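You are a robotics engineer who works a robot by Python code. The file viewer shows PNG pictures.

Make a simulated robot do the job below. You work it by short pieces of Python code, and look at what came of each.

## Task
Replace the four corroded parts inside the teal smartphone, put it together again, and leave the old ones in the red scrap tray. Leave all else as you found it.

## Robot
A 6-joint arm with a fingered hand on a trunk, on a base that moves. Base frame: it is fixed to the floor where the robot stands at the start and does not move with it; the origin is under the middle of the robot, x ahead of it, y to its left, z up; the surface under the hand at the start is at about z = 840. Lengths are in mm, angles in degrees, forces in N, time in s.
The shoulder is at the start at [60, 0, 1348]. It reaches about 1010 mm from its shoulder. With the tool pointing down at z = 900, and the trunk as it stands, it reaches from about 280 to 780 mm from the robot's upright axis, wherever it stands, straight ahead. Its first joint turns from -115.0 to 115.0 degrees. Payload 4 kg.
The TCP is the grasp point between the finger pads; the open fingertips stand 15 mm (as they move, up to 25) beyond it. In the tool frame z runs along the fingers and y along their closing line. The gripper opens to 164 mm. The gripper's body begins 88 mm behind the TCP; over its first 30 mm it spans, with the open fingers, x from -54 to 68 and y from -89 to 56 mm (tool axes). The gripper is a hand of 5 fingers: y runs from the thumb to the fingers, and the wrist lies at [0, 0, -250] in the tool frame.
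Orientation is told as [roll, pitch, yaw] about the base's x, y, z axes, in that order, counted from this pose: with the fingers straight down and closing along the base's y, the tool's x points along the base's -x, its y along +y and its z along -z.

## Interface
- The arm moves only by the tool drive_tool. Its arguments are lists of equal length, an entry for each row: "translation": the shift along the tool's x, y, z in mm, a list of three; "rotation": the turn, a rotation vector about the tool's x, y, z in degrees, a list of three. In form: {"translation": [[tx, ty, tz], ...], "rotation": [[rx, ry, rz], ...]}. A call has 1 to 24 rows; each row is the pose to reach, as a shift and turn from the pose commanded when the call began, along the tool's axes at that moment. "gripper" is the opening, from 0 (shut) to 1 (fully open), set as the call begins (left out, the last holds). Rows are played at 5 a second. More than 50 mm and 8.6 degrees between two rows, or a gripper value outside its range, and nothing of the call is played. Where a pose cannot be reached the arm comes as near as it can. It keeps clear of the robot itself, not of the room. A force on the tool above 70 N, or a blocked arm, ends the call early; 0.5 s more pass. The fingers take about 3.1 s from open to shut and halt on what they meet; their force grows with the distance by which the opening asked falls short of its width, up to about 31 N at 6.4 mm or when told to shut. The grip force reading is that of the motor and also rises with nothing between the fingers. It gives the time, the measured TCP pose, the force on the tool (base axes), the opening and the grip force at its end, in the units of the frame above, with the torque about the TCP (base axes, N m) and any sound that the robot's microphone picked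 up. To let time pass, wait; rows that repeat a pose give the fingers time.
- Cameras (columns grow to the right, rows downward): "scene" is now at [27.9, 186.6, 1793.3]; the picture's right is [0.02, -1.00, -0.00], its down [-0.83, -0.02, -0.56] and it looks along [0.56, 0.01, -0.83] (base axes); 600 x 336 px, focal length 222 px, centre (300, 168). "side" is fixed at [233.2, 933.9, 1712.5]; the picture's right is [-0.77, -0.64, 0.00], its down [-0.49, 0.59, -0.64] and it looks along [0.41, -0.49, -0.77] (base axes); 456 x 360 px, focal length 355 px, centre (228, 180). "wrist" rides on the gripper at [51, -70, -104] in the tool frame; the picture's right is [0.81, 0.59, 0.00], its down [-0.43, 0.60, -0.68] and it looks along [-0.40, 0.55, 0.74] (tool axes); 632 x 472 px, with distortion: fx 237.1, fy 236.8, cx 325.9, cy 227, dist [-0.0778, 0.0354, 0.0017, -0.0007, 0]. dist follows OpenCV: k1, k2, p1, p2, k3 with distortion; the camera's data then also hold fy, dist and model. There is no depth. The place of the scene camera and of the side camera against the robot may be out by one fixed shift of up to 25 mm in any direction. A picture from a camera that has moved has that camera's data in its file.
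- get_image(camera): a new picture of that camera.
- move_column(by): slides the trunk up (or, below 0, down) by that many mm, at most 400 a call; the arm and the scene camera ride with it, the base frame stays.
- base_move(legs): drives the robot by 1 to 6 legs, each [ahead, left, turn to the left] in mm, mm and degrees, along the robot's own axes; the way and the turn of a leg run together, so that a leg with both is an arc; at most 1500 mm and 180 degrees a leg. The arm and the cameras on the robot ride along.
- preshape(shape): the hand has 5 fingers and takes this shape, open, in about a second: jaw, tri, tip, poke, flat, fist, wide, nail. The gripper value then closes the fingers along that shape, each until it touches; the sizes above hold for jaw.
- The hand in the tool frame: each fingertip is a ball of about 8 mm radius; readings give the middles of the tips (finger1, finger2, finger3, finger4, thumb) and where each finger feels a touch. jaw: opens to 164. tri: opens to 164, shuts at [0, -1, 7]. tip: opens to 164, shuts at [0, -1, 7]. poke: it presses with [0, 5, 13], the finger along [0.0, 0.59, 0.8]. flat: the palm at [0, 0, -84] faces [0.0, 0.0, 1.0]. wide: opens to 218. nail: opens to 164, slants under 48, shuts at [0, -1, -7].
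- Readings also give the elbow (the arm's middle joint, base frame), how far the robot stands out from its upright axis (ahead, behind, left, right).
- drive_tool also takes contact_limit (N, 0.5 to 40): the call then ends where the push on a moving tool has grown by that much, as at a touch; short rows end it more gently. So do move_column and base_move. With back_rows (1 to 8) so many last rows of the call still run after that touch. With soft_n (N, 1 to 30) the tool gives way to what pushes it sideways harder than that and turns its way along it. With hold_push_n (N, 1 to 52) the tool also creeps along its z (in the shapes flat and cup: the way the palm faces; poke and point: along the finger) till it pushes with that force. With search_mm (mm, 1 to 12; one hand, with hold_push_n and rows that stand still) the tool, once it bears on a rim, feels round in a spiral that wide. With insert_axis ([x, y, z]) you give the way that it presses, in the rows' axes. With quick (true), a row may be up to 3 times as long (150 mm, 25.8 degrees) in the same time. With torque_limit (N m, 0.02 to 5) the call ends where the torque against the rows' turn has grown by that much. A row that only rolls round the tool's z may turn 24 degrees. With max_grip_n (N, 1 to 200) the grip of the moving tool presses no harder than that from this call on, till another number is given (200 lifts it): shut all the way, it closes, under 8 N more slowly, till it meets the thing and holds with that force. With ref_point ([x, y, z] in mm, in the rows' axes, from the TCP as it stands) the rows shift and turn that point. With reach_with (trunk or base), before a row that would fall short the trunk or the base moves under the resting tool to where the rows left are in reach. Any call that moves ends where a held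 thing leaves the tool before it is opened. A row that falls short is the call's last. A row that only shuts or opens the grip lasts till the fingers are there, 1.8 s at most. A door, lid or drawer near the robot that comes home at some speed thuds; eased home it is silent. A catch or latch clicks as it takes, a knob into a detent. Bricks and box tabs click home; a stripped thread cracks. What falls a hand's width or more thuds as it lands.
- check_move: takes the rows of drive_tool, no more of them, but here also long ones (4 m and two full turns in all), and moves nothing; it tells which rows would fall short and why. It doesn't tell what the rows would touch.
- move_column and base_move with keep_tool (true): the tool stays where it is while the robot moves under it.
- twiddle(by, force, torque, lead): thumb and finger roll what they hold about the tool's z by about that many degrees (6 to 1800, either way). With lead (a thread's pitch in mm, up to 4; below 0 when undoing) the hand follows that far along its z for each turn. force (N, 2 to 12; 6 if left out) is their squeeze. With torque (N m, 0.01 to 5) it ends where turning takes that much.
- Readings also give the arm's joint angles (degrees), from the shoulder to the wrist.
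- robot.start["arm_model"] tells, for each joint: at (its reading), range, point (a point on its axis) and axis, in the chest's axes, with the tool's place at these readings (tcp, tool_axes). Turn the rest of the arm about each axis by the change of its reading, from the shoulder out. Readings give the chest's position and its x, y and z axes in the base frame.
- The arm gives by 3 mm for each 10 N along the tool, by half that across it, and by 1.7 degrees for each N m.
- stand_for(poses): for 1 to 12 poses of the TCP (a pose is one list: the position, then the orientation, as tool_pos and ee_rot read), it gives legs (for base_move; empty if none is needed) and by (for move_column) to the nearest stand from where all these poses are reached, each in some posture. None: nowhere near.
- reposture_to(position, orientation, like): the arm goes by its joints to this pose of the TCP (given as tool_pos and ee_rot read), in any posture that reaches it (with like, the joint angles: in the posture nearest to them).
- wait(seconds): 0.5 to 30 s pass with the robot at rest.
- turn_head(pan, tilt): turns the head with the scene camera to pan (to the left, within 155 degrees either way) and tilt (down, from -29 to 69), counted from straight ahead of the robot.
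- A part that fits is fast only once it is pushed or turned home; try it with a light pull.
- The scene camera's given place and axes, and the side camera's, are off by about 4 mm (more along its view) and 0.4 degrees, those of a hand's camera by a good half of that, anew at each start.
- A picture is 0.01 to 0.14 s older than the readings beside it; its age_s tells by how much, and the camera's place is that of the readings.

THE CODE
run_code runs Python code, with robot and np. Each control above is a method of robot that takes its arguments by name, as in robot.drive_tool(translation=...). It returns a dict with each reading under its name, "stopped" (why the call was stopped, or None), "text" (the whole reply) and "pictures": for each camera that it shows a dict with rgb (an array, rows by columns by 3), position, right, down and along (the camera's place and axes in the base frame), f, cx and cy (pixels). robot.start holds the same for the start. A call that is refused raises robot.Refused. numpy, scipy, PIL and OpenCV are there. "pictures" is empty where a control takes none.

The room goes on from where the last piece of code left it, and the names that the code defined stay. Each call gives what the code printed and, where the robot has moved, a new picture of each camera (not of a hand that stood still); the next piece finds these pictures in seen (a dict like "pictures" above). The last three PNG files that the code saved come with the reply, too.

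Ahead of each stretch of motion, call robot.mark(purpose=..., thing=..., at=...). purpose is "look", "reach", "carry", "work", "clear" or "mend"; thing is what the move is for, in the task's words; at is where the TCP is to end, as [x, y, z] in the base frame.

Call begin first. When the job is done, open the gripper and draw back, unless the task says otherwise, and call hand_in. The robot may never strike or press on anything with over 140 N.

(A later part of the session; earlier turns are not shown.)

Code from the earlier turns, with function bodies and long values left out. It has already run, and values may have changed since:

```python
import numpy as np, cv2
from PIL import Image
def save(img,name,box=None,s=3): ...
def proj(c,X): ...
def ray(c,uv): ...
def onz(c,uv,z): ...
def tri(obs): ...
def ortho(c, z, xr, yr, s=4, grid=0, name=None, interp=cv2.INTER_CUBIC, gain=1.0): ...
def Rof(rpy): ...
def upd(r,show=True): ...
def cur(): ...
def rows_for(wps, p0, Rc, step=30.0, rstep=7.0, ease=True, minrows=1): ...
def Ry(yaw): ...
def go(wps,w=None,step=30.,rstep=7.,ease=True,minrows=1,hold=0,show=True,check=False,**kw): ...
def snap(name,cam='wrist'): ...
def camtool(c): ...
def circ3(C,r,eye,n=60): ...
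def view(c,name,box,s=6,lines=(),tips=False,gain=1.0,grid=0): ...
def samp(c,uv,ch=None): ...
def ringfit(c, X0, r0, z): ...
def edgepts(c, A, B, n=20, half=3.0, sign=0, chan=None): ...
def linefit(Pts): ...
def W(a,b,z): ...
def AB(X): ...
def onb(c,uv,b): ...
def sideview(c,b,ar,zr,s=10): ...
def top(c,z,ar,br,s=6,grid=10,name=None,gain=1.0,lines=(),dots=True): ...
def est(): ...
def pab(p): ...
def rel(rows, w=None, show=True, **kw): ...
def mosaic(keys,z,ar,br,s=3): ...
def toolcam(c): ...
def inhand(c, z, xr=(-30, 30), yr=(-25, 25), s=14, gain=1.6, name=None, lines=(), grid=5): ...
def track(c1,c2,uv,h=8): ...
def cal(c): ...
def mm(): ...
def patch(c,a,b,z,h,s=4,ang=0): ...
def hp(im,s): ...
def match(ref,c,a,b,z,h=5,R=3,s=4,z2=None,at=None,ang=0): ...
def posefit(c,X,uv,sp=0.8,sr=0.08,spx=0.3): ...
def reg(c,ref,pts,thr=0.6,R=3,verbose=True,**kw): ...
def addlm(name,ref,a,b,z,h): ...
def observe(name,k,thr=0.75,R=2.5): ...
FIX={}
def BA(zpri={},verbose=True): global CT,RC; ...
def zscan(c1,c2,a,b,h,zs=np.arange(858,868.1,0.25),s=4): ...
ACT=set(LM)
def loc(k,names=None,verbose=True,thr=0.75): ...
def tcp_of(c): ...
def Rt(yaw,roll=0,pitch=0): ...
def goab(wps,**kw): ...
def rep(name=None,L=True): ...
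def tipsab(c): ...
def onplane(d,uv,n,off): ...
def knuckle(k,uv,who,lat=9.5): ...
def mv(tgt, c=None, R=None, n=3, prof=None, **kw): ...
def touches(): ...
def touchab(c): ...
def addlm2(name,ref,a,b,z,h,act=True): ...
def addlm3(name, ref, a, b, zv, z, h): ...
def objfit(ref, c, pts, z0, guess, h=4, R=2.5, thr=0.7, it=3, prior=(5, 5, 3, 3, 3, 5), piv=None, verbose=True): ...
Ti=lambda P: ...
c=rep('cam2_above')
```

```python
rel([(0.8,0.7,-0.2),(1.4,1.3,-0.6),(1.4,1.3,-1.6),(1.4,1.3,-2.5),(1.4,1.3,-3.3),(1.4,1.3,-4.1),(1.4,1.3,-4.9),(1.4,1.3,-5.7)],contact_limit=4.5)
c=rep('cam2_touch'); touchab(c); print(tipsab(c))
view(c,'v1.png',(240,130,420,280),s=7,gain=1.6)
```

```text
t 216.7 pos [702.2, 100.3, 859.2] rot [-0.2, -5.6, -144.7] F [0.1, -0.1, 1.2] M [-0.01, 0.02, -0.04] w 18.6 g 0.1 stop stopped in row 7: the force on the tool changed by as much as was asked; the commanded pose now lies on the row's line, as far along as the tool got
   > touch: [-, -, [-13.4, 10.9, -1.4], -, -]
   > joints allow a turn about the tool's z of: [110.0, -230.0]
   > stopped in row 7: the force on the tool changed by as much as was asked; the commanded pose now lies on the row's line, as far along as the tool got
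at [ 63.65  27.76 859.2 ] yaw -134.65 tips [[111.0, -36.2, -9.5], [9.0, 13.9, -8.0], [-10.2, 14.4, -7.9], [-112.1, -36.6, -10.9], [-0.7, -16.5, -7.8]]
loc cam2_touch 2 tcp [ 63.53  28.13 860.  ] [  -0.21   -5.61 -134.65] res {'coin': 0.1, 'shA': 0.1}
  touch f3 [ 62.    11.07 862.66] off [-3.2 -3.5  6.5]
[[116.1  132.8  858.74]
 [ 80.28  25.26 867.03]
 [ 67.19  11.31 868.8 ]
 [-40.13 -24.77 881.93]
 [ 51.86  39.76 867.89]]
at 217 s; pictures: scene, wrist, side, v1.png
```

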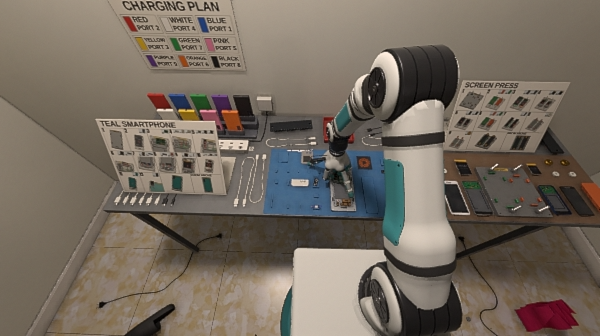

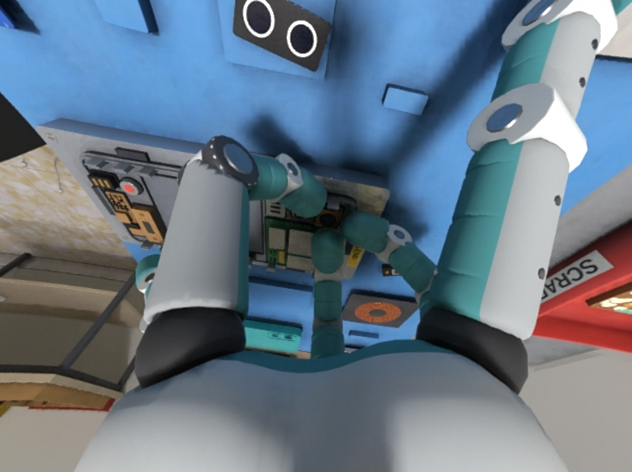

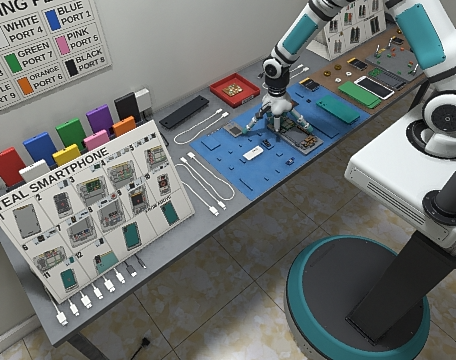

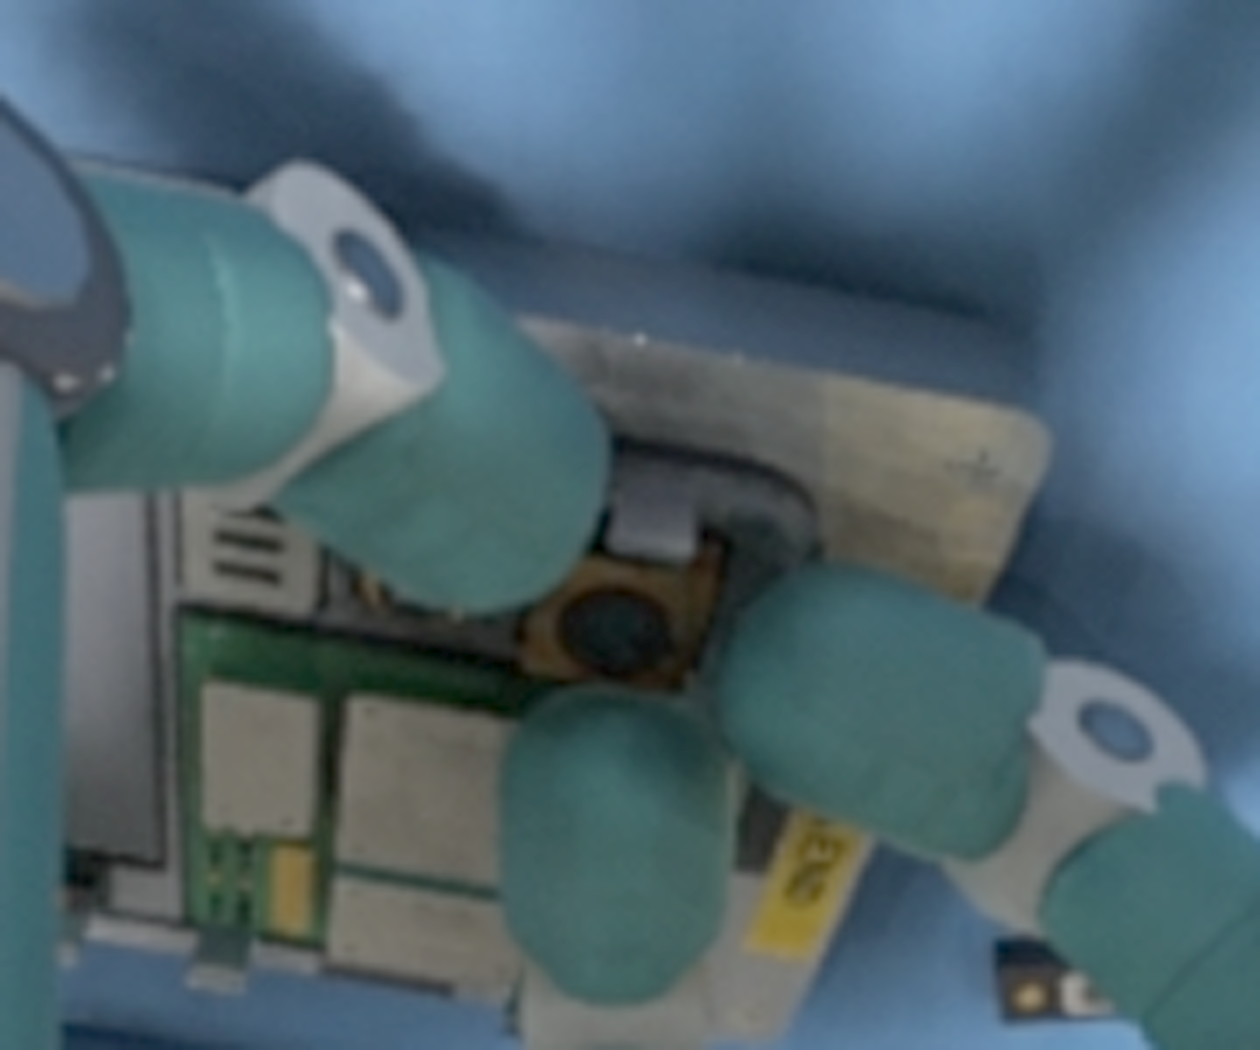

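```python
rel([(0.4,-0.3,-0.8),(0.7,-0.5,-1.6),(0.7,-0.5,-2.3)],contact_limit=8)
c=rep('cam2_touch2'); touchab(c); print(tipsab(c))
rel([(0,0,-0.3),(0,0,-0.6),(0,0,-0.6),(0,0,-0.6),(0,0,-0.6)],w=0,max_grip_n=18)
c=rep('cam2_grip'); touchab(c); print(tipsab(c))
view(c,'v1.png',(240,130,420,280),s=7,gain=1.6)
```

```text
t 217.8 pos [704.9, 100.4, 859.0] rot [-0.2, -5.7, -144.7] F [-0.9, 0.1, 5.2] M [-0.08, 0.02, 0.0] w 18.4 g 0.1 stop None
   > touch: [-, [9.6, 8.6, 0.0], [-12.0, 9.8, -1.2], -, -]
   > joints allow a turn about the tool's z of: [110.0, -230.0]
at [ 66.29  28.33 859.  ] yaw -134.65 tips [[111.0, -36.2, -9.5], [9.0, 13.9, -8.0], [-10.4, 12.3, -8.0], [-112.1, -36.6, -10.9], [-0.7, -16.5, -7.8]]
loc cam2_touch2 4 tcp [ 65.61  28.41 859.69] [  -0.18   -5.69 -134.69] res {'coin': 0.4, 'con': 0.4, 'frFL': 0.5, 'shA': 0.3}
  touch f2 [ 78.44  29.15 858.71] off [ 0.6 -5.3  8. ]
  touch f3 [ 64.26  13.11 862.04] off [-1.6 -2.5  6.8]
[[118.26 133.05 858.26]
 [ 82.36  25.55 866.71]
 [ 67.65  12.95 868.64]
 [-38.07 -24.39 881.76]
 [ 53.96  40.06 867.57]]
t 219.5 pos [705.2, 101.4, 859.8] rot [-0.2, -5.5, -144.7] F [-0.1, 1.5, 5.3] M [0.01, 0.02, 0.03] w 11.6 g 18.2 stop None
   > mean force: [-0.15, 1.47, 4.4]
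   > touch: [-, [1.2, 8.8, -0.2], [-4.1, 10.5, -2.3], -, [-0.4, -8.5, -0.5]]
   > joints allow a turn about the tool's z of: [110.0, -230.0]
at [ 66.41  29.37 859.8 ] yaw -134.65 tips [[100.2, -33.1, 0.3], [7.3, 8.8, -8.0], [-10.2, 14.3, -7.6], [-99.5, -32.5, 1.0], [-0.2, -13.1, -7.6]]
loc cam2_grip 4 tcp [ 65.68  29.24 859.67] [  -0.19   -5.49 -134.65] res {'coin': 0.2, 'con': 0.2, 'per': 1.4, 'shA': 0.3}
  touch f2 [ 72.8   23.92 859.72] off [-6.1  0.   7.8]
  touch f3 [ 70.44  19.11 862.31] off [ 6.1 -3.8  5.3]
  touch th [ 59.4   34.97 860.23] off [-0.2  4.6  7.1]
[[112.23 123.44 849.89]
 [ 77.61  28.75 866.9 ]
 [ 69.25  12.46 868.16]
 [-27.11 -18.43 868.3 ]
 [ 56.76  38.81 867.3 ]]
at 220 s; pictures: scene, wrist, side, v1.png
```

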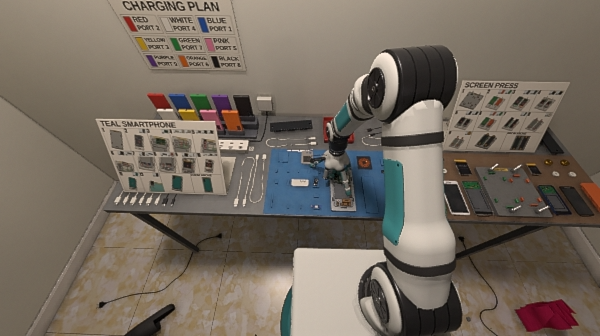

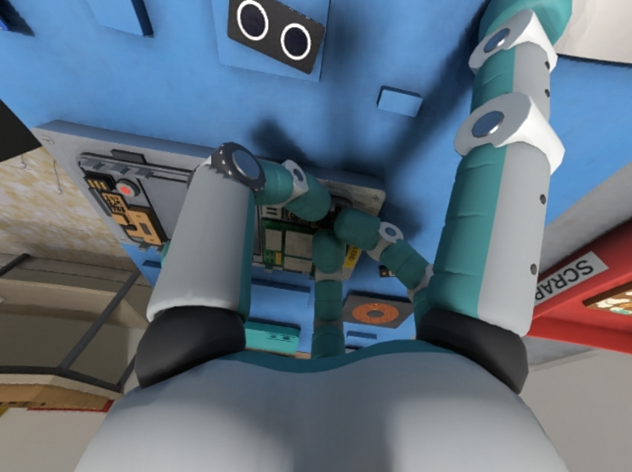

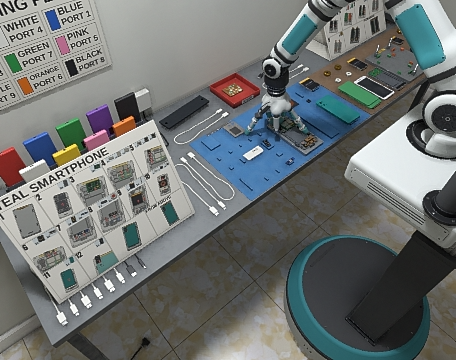

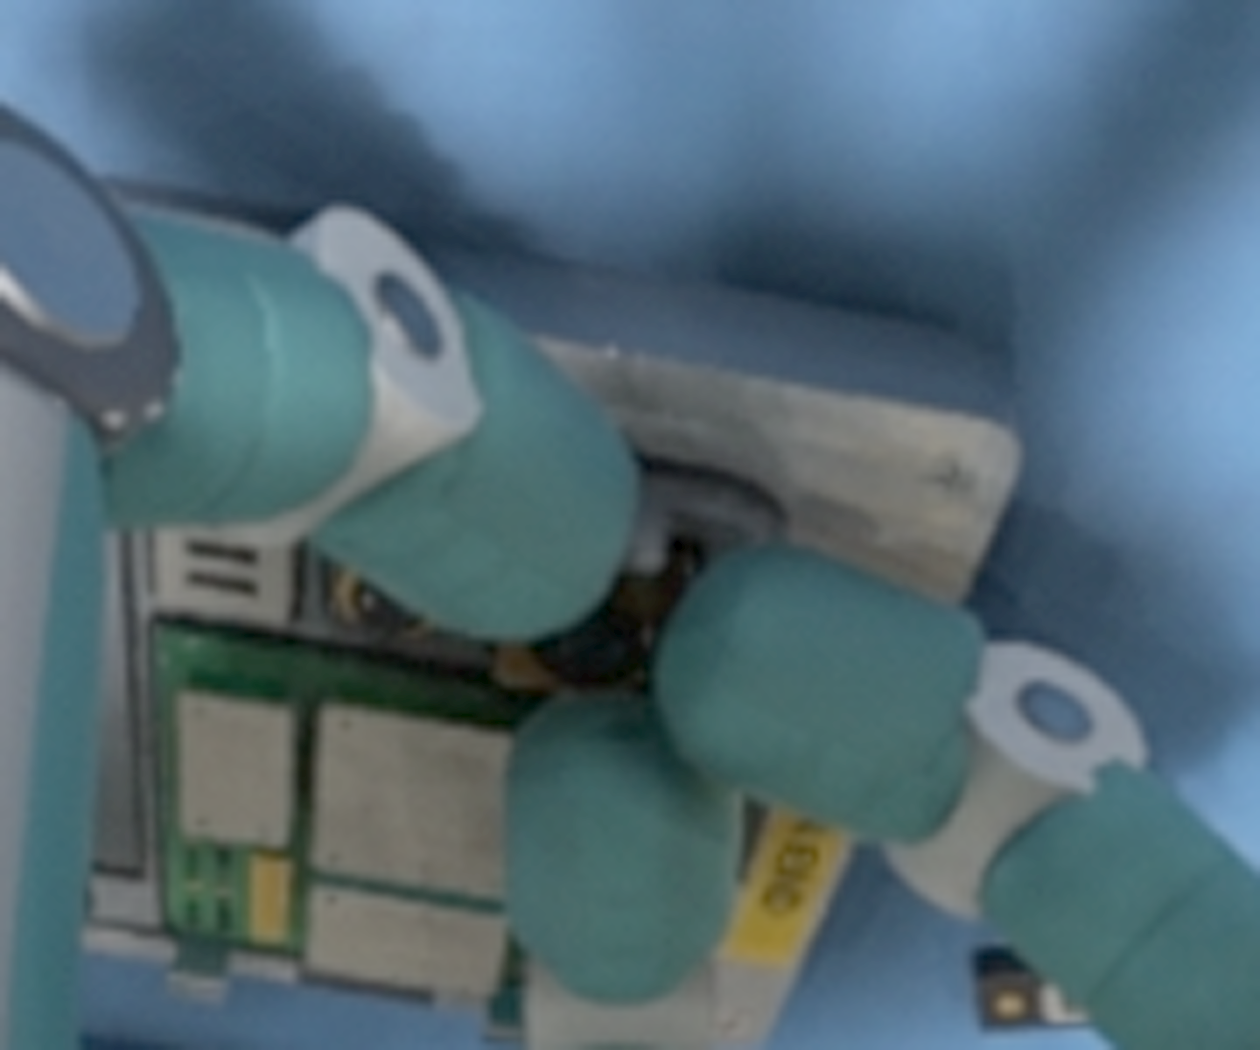

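```python
robot.mark(purpose='work',thing='pull the corroded camera out',at=W(65,28.5,868).tolist())
rel([(-0.1*i,-0.12*i,1.0*i) for i in range(1,10)],contact_limit=26)
c=rep('cam2_pull'); touchab(c); print(tipsab(c))
view(c,'v1.png',(240,130,420,280),s=7,gain=1.6)
```

```text
t 221.6 pos [702.4, 98.2, 866.2] rot [-0.2, -5.6, -144.7] F [0.0, -0.4, 0.4] M [0.02, 0.0, -0.02] w 11.0 g 12.4 stop None
   > touch: [-, [0.9, 7.1, -1.5], [-4.0, 11.1, -2.5], -, [-4.1, -8.2, -0.1]]
   > joints allow a turn about the tool's z of: [110.0, -230.0]
   > heard: pop
at [ 64.21  25.73 866.2 ] yaw -134.65 tips [[88.9, -28.4, 4.7], [7.3, 8.8, -8.0], [-9.0, 13.0, -7.9], [-88.2, -29.0, 4.6], [-0.2, -13.1, -7.6]]
loc cam2_pull 7 tcp [ 63.75  26.11 865.88] [  -0.2    -5.59 -134.67] res {'coin': 0.3, 'con': 0.2, 'frFL': 0.4, 'labC': 0.4, 'scrFL': 0.3, 'shA': 0.2, 'stopFLa': 0.3}
  touch f2 [ 69.53  21.85 867.26] off [-6.4 -1.7  6.5]
  touch f3 [ 69.02  15.64 868.72] off [ 5.  -1.9  5.4]
  touch th [ 55.06  28.98 866.41] off [-3.9  4.9  7.5]
[[105.43 108.69 852.64]
 [ 75.68  25.62 873.1 ]
 [ 67.25  11.13 874.57]
 [-18.91 -16.23 869.99]
 [ 54.83  35.69 873.51]]
at 222 s; pictures: scene, wrist, side, v1.png
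```

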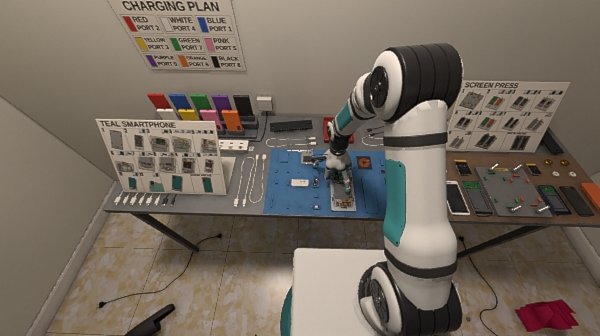

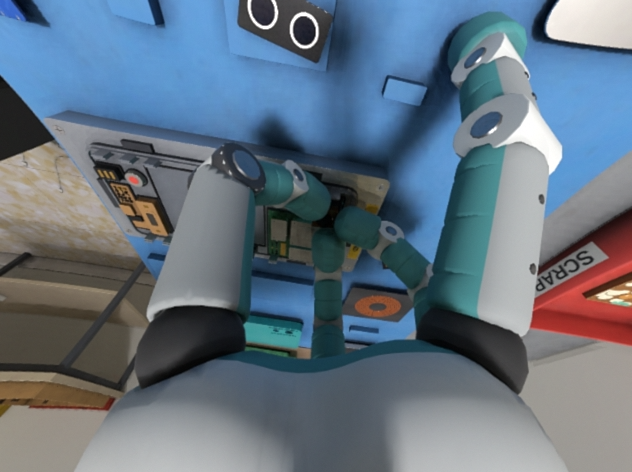

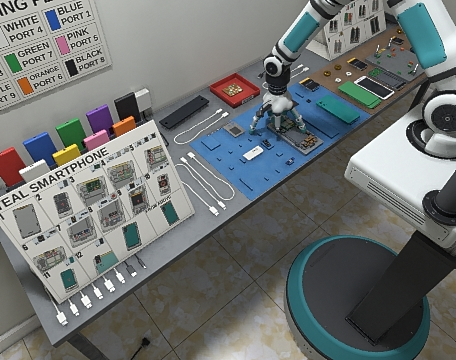

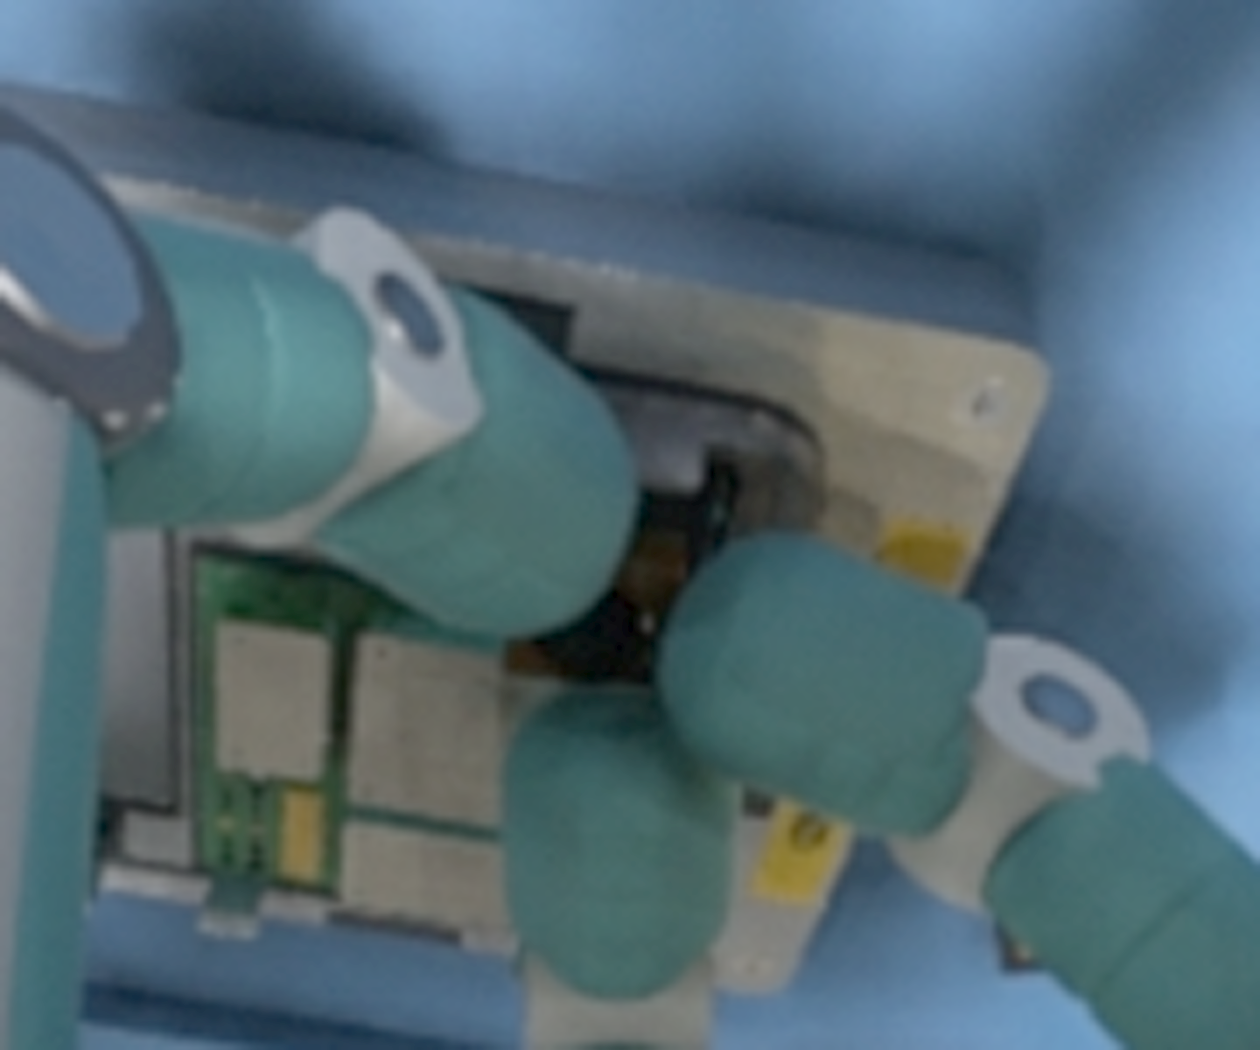

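```python
robot.mark(purpose='carry',thing='corroded camera to the red scrap tray',at=W(292,-3,851).tolist())
goab([(64,26,880,-134.5,0,-5.3),(85,24,898,-133,0,-4),(270,0,900,-116),(292,-3,885,-115),(292,-3,864,-115)],step=24,rstep=7)
c=rep('cam_overtray',L=False); touchab(c)
view(c,'v1.png',(0,0,632,472),s=2,gain=1.2)
```

```text
t 223.6 pos [803.1, 69.5, 900.7] rot [-0.4, -2.1, -135.0] F [-1.1, -0.1, -0.4] M [0.02, 0.03, -0.01] w 0.4 g 0.0 stop stopped in row 9: the held thing left the tool; the commanded pose is now the measured one
   > joints allow a turn about the tool's z of: [130.0, -210.0]
   > stopped in row 9: the held thing left the tool; the commanded pose is now the measured one
at [168.38  15.04 900.7 ] yaw -124.95 tips [[111.9, -36.5, -9.6], [5.2, 6.0, -6.4], [-8.4, 9.2, -7.3], [-111.2, -36.0, -10.1], [0.1, -6.1, -7.6]]
at 224 s; pictures: scene, wrist, side, v1.png
```

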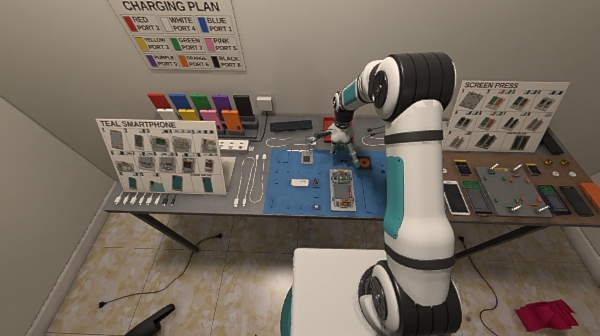

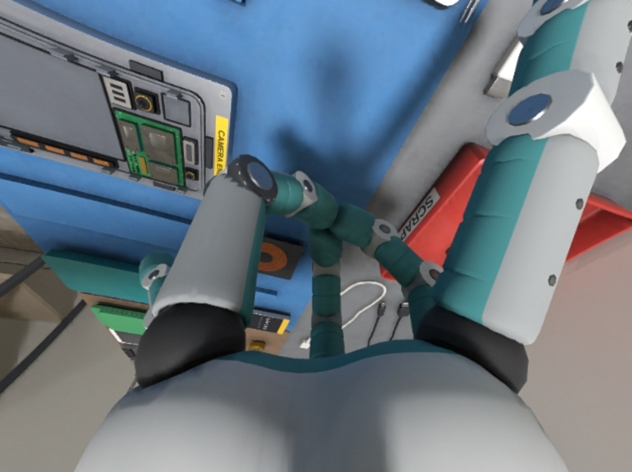

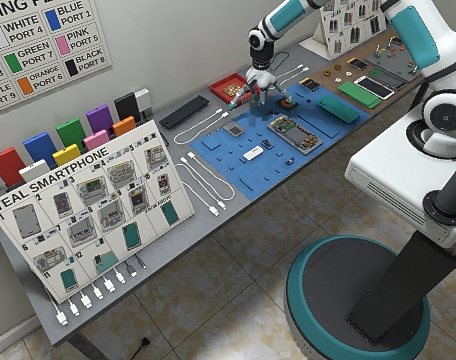

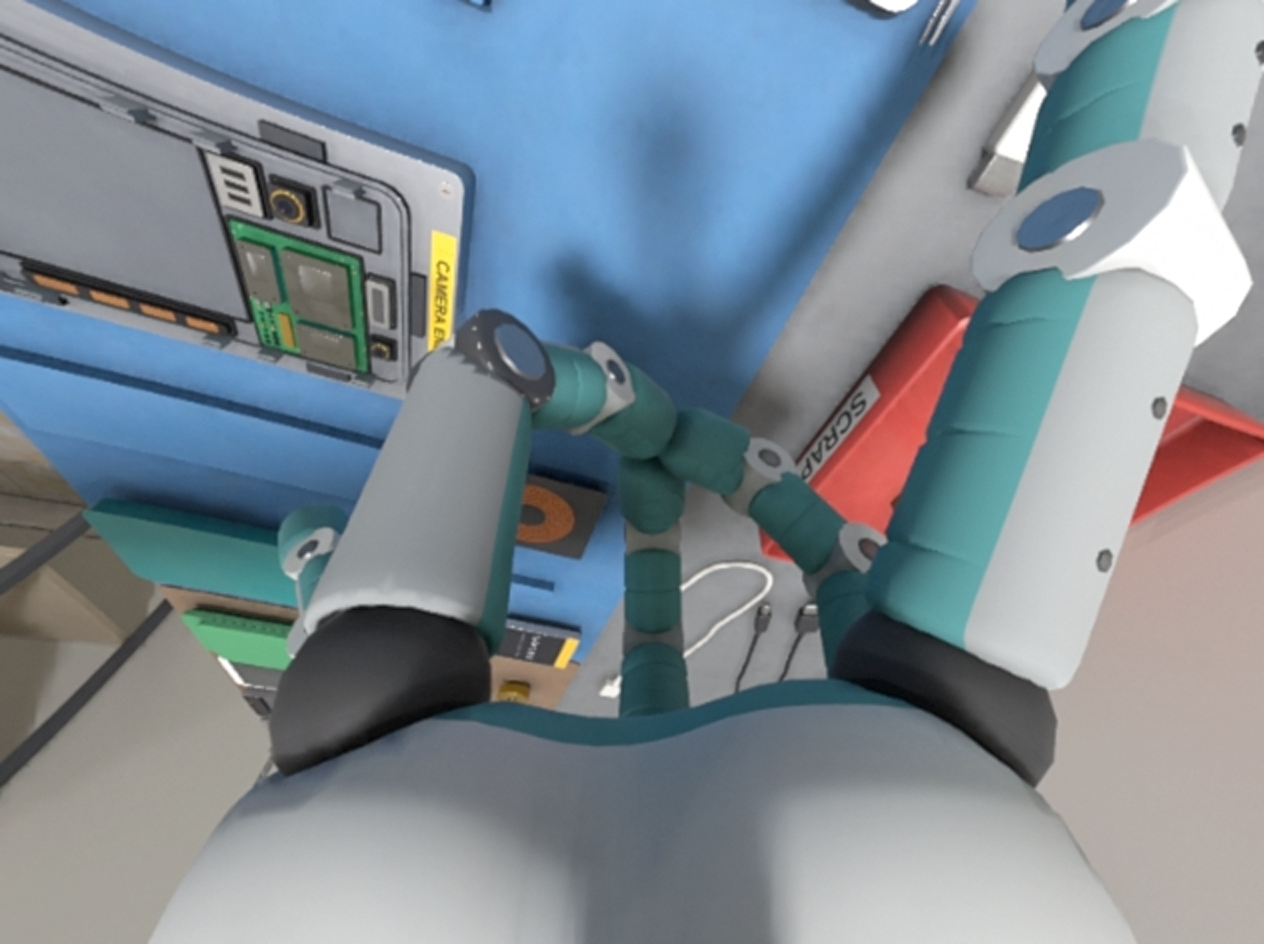

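```python
c=loc('cam_overtray')
sc=seen['scene']; sd=seen['side']
a=view(sc,None,(260,100,440,230),s=7,gain=1.2); Image.fromarray(a).save('v1.png')
b=view(sd,None,(170,50,370,200),s=6,gain=1.1); Image.fromarray(b).save('v2.png')
top(c,842,(-20,300),(-200,130),s=3.5,gain=1.4,grid=20,name='v3.png');
```

```text
loc cam_overtray 7 tcp [166.8   15.42 901.03] [  -0.41   -2.1  -124.96] res {'ear': 0.8, 'fcam': 0.0, 'frFL': 0.3, 'lab1': 0.2, 'lab2': 0.5, 'labC': 0.1, 'per': 1.6}
at 224 s; pictures: v1.png, v2.png, v3.png
```

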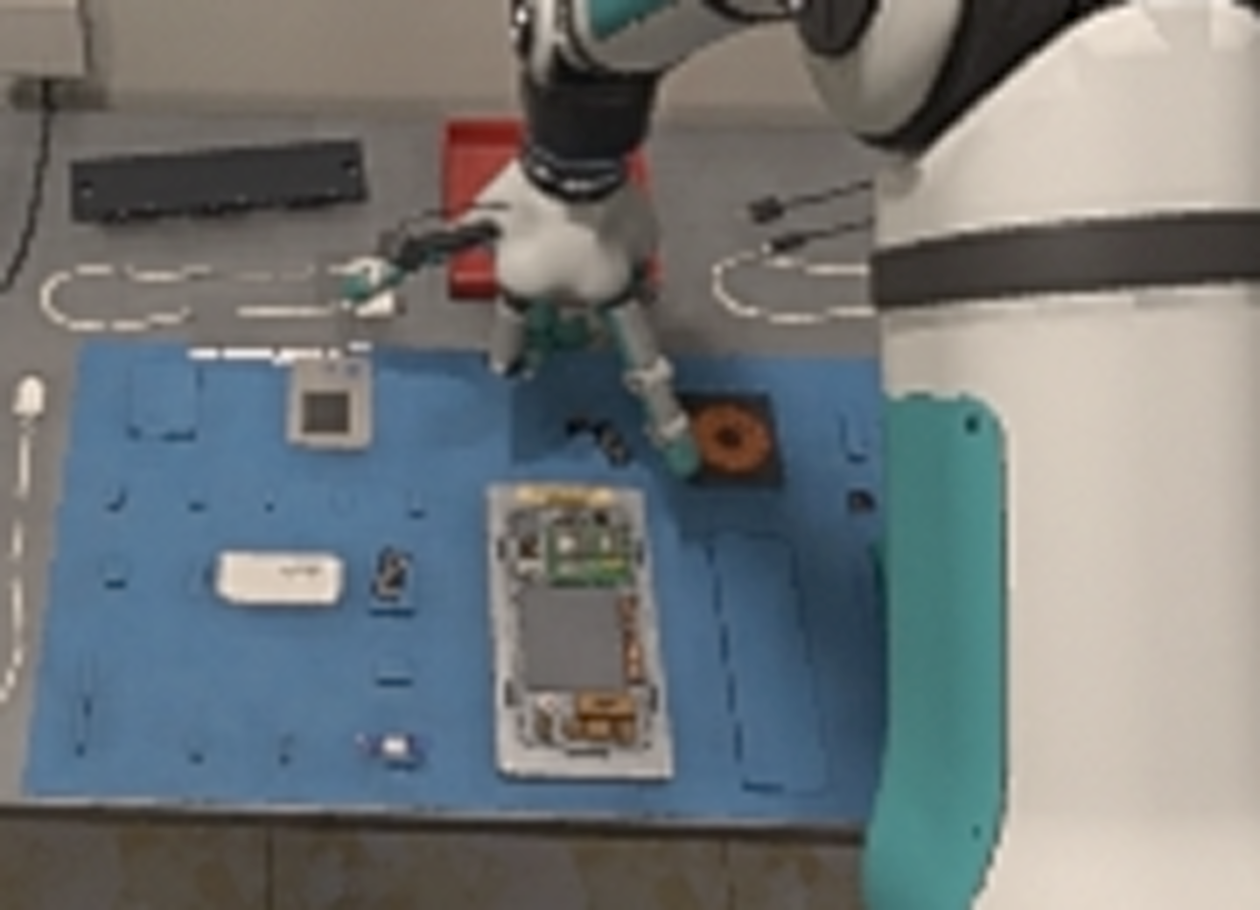

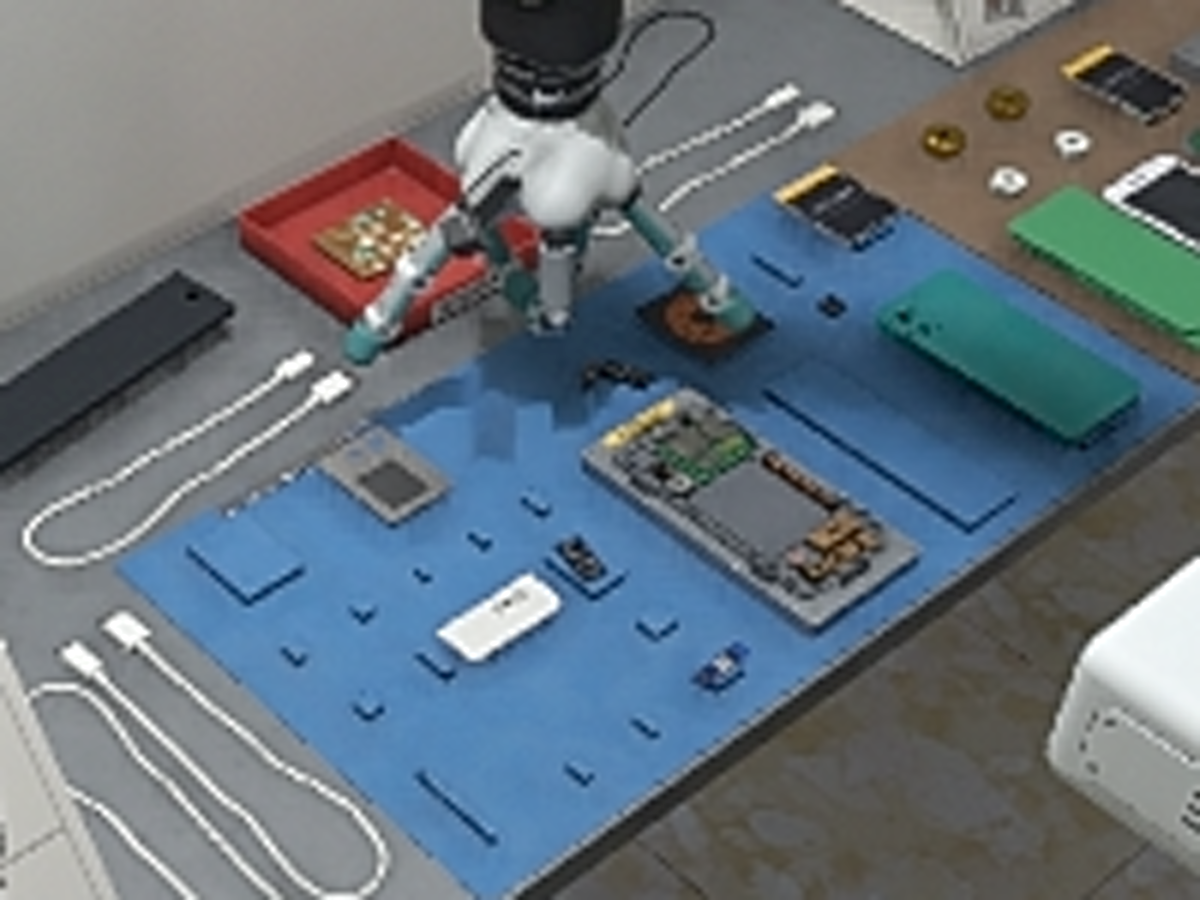

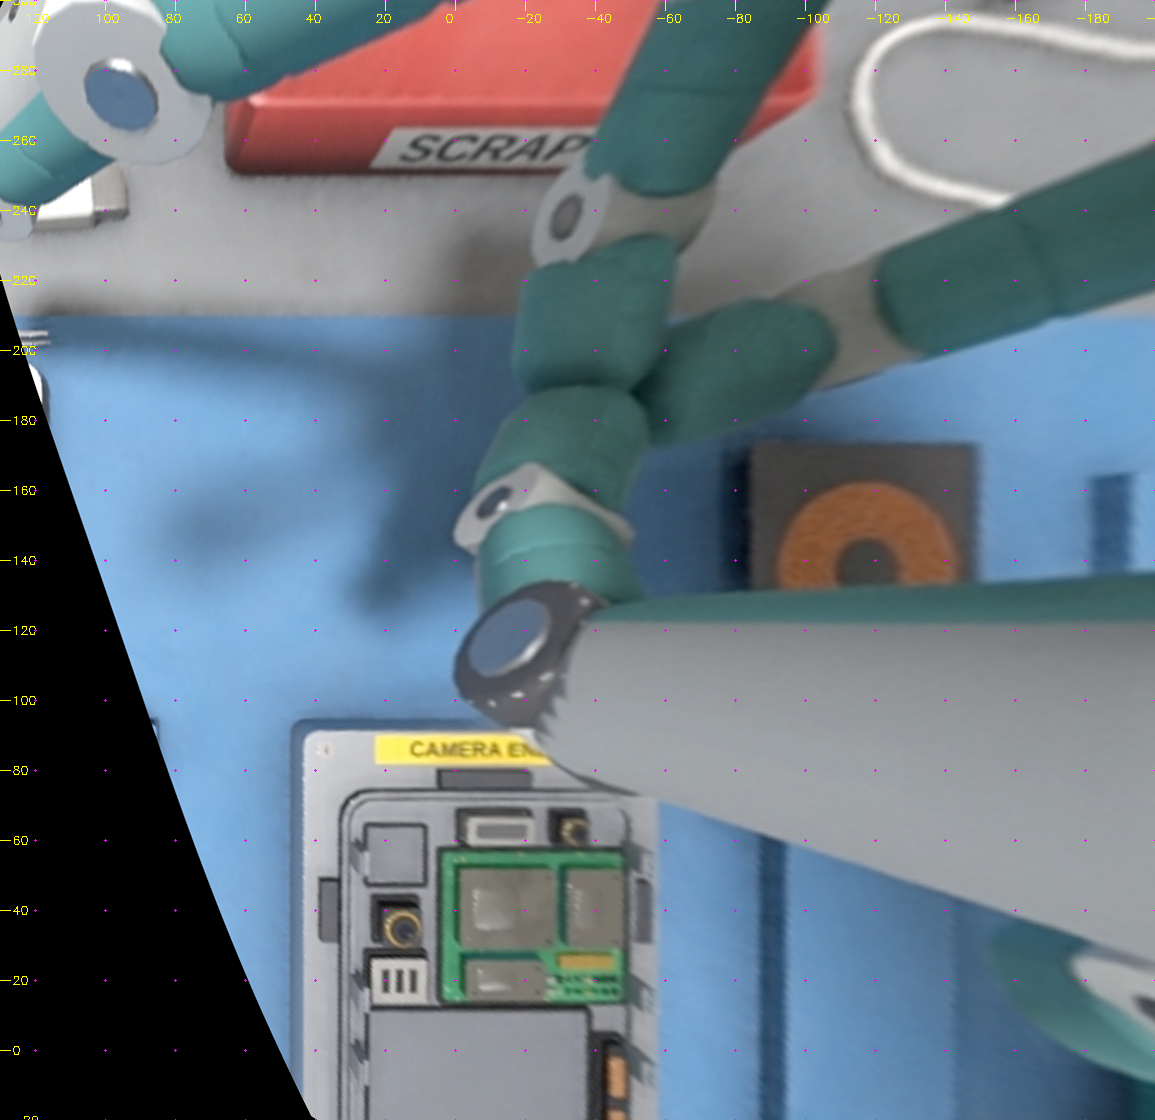

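```python
for cc,u1,u2 in [(sc,(260+580/7,100+425/7),(260+612/7,100+445/7)),(sd,(170+592/6,50+378/6),(170+630/6,50+375/6))]:
    print(pab(onz(cc,np.array(u1),845)[0]),pab(onz(cc,np.array(u2),847)[0]))
ims=[top(FIX.get(k) or cal(k),848,(105,175),(-70,10),s=6,gain=1.4) for k in ['bat_grip','bat2_grip','top2_up']]
Image.fromarray(np.hstack(ims)).save('v3.png')
robot.mark(purpose='mend',thing='pick the fallen corroded camera up',at=W(148,-10,845).tolist())
goab([(148,-8,880,-130)],w=34,step=12,rstep=4,minrows=5,max_grip_n=200)
c=rep('fall1',L=True)
view(c,'v1.png',(200,100,460,320),s=5,gain=1.8)
top(c,846,(105,185),(-60,30),s=10,gain=1.8,name='v2.png',grid=5);
```

```text
[154.93 -26.67 845.  ] [138.52 -45.09 847.  ]
[155.07 -32.42 845.  ] [140.01 -50.78 847.  ]
t 225.1 pos [777.7, 51.2, 879.1] rot [0.0, -0.2, -140.2] F [-0.1, -0.2, 0.5] M [0.01, -0.02, -0.04] w 33.2 g 0.0 stop None
   > joints allow a turn about the tool's z of: [130.0, -210.0]
at [146.56  -7.41 879.1 ] yaw -130.15 tips [[113.4, -37.3, -10.4], [15.2, 20.3, -8.1], [-13.7, 20.1, -7.2], [-113.3, -37.3, -10.8], [0.1, -25.0, -6.8]]
loc fall1 5 tcp [146.62  -6.79 880.9 ] [  -0.01   -0.2  -130.14] res {'cam2': 1.1, 'lab1': 0.4, 'labC': 0.2, 'per': 0.3, 'stopFLa': 2.9}
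at 225 s; pictures: scene, wrist, side, v3.png, v1.png, v2.png
```

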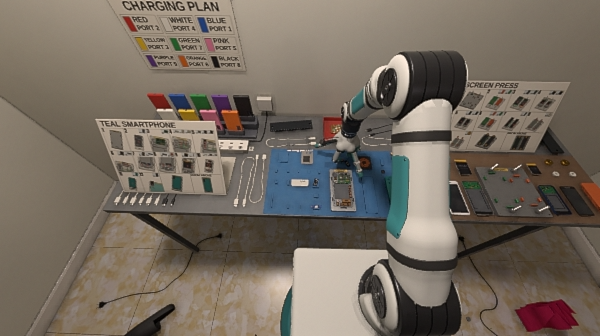

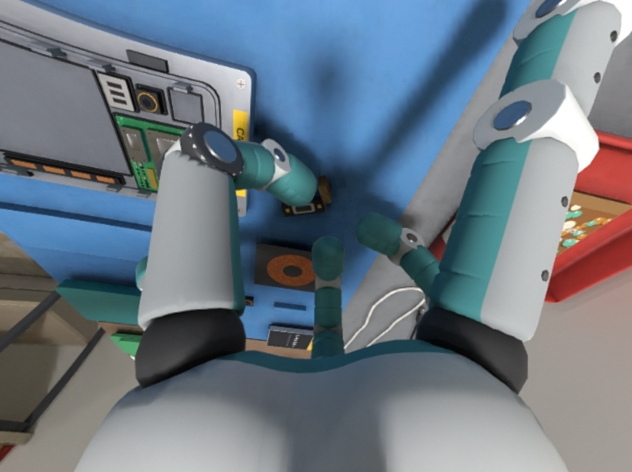

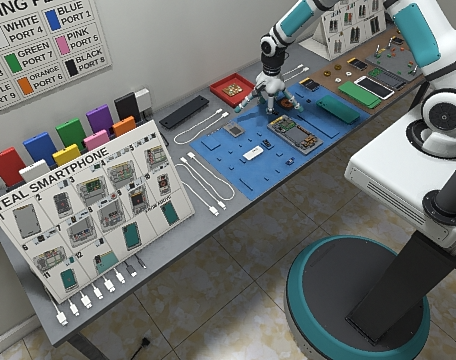

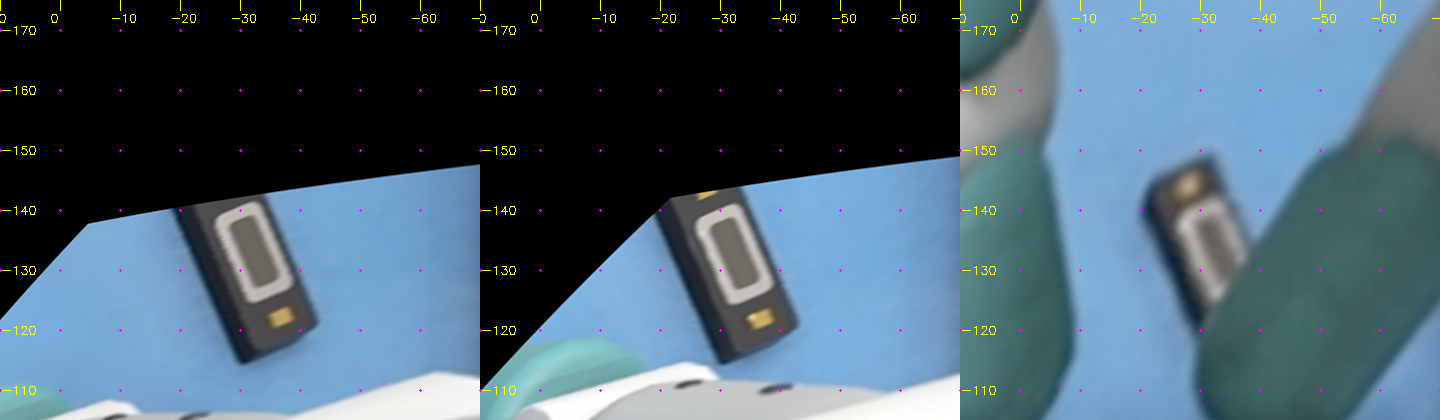

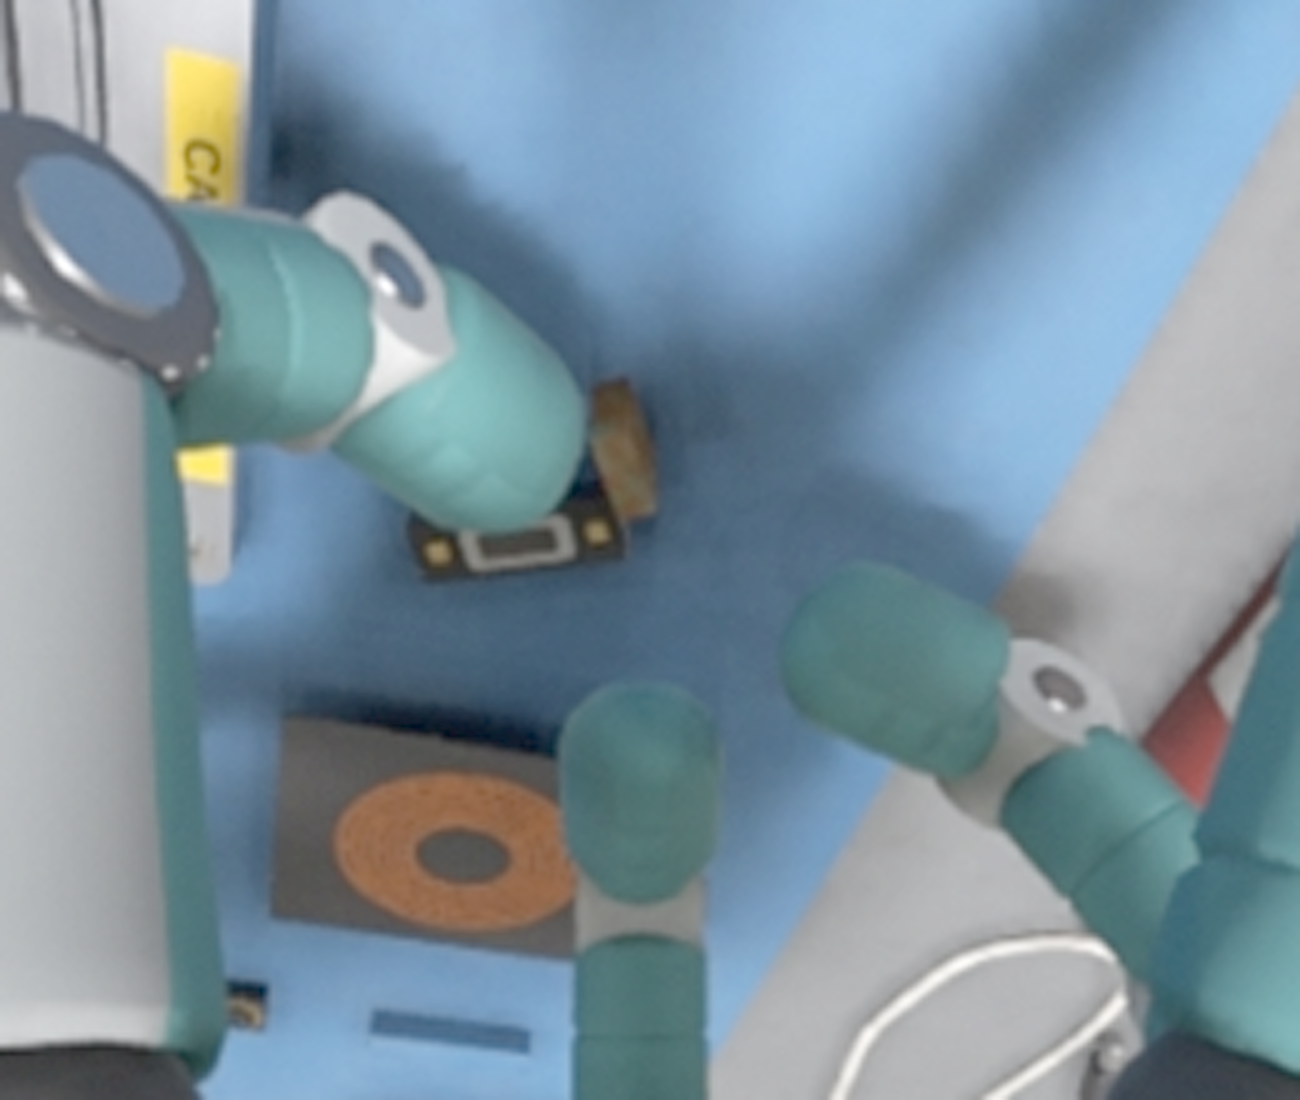

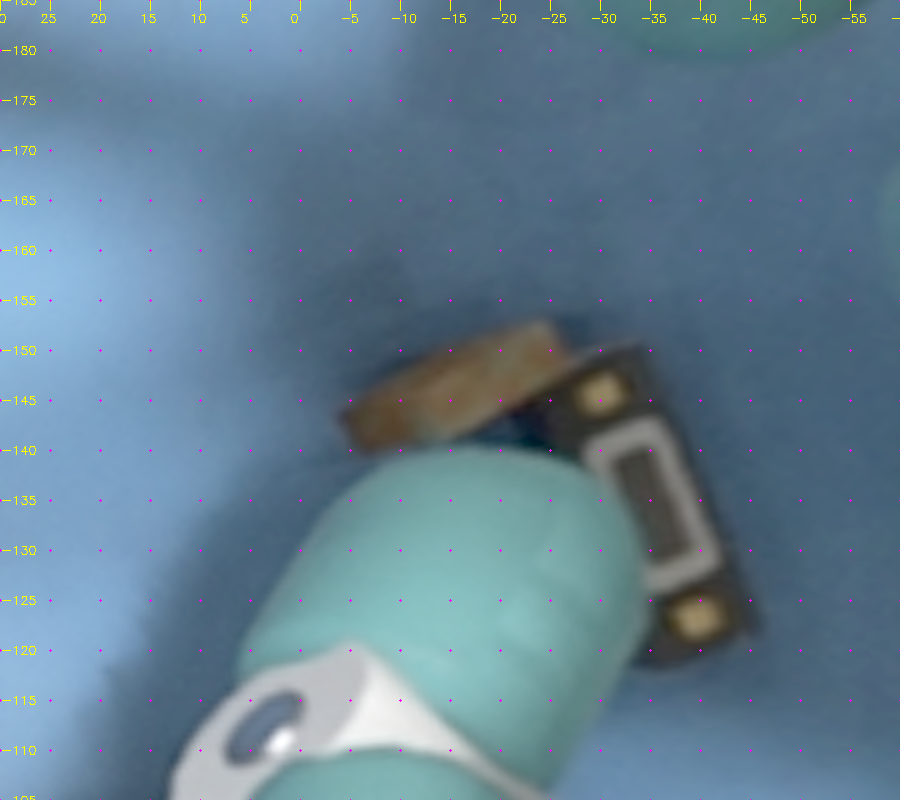

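```python
ACT.discard('stopFLa')
goab([(146.1,-11.4,888,-64,0,-4)],step=12,rstep=8)
upd(robot.preshape(shape='tip'))
c=rep('fall2',L=True)
top(c,846,(105,185),(-60,30),s=10,gain=1.5,name='v2.png',grid=5)
view(c,'v1.png',(200,100,460,320),s=5,gain=1.5);
```

```text
t 227.7 pos [779.1, 46.1, 886.2] rot [0.1, -3.8, -73.9] F [0.3, 0.1, 1.3] M [0.0, 0.02, 0.01] w 33.4 g 0.0 stop None
   > joints allow a turn about the tool's z of: [190.0, -150.0]
t 228.6 pos [779.1, 46.1, 886.4] rot [0.1, -3.8, -74.0] F [-0.1, 0.6, -0.3] M [-0.03, 0.01, 0.0] w 155.6 g 0.1 stop None
at [148.83 -12.19 886.4 ] yaw -63.95 tips [[113.4, -37.3, -10.4], [52.7, 71.4, 7.9], [-50.2, 70.4, 6.4], [-113.3, -37.3, -10.8], [-0.7, -87.7, 6.8]]
loc fall2 5 tcp [146.43 -11.92 886.42] [  0.1   -3.8  -63.96] res {'ear': 0.5, 'fcam': 0.1, 'lab1': 0.1, 'lab2': 0.9, 'labC': 0.1}
at 229 s; pictures: scene, wrist, side, v2.png, v1.png
```

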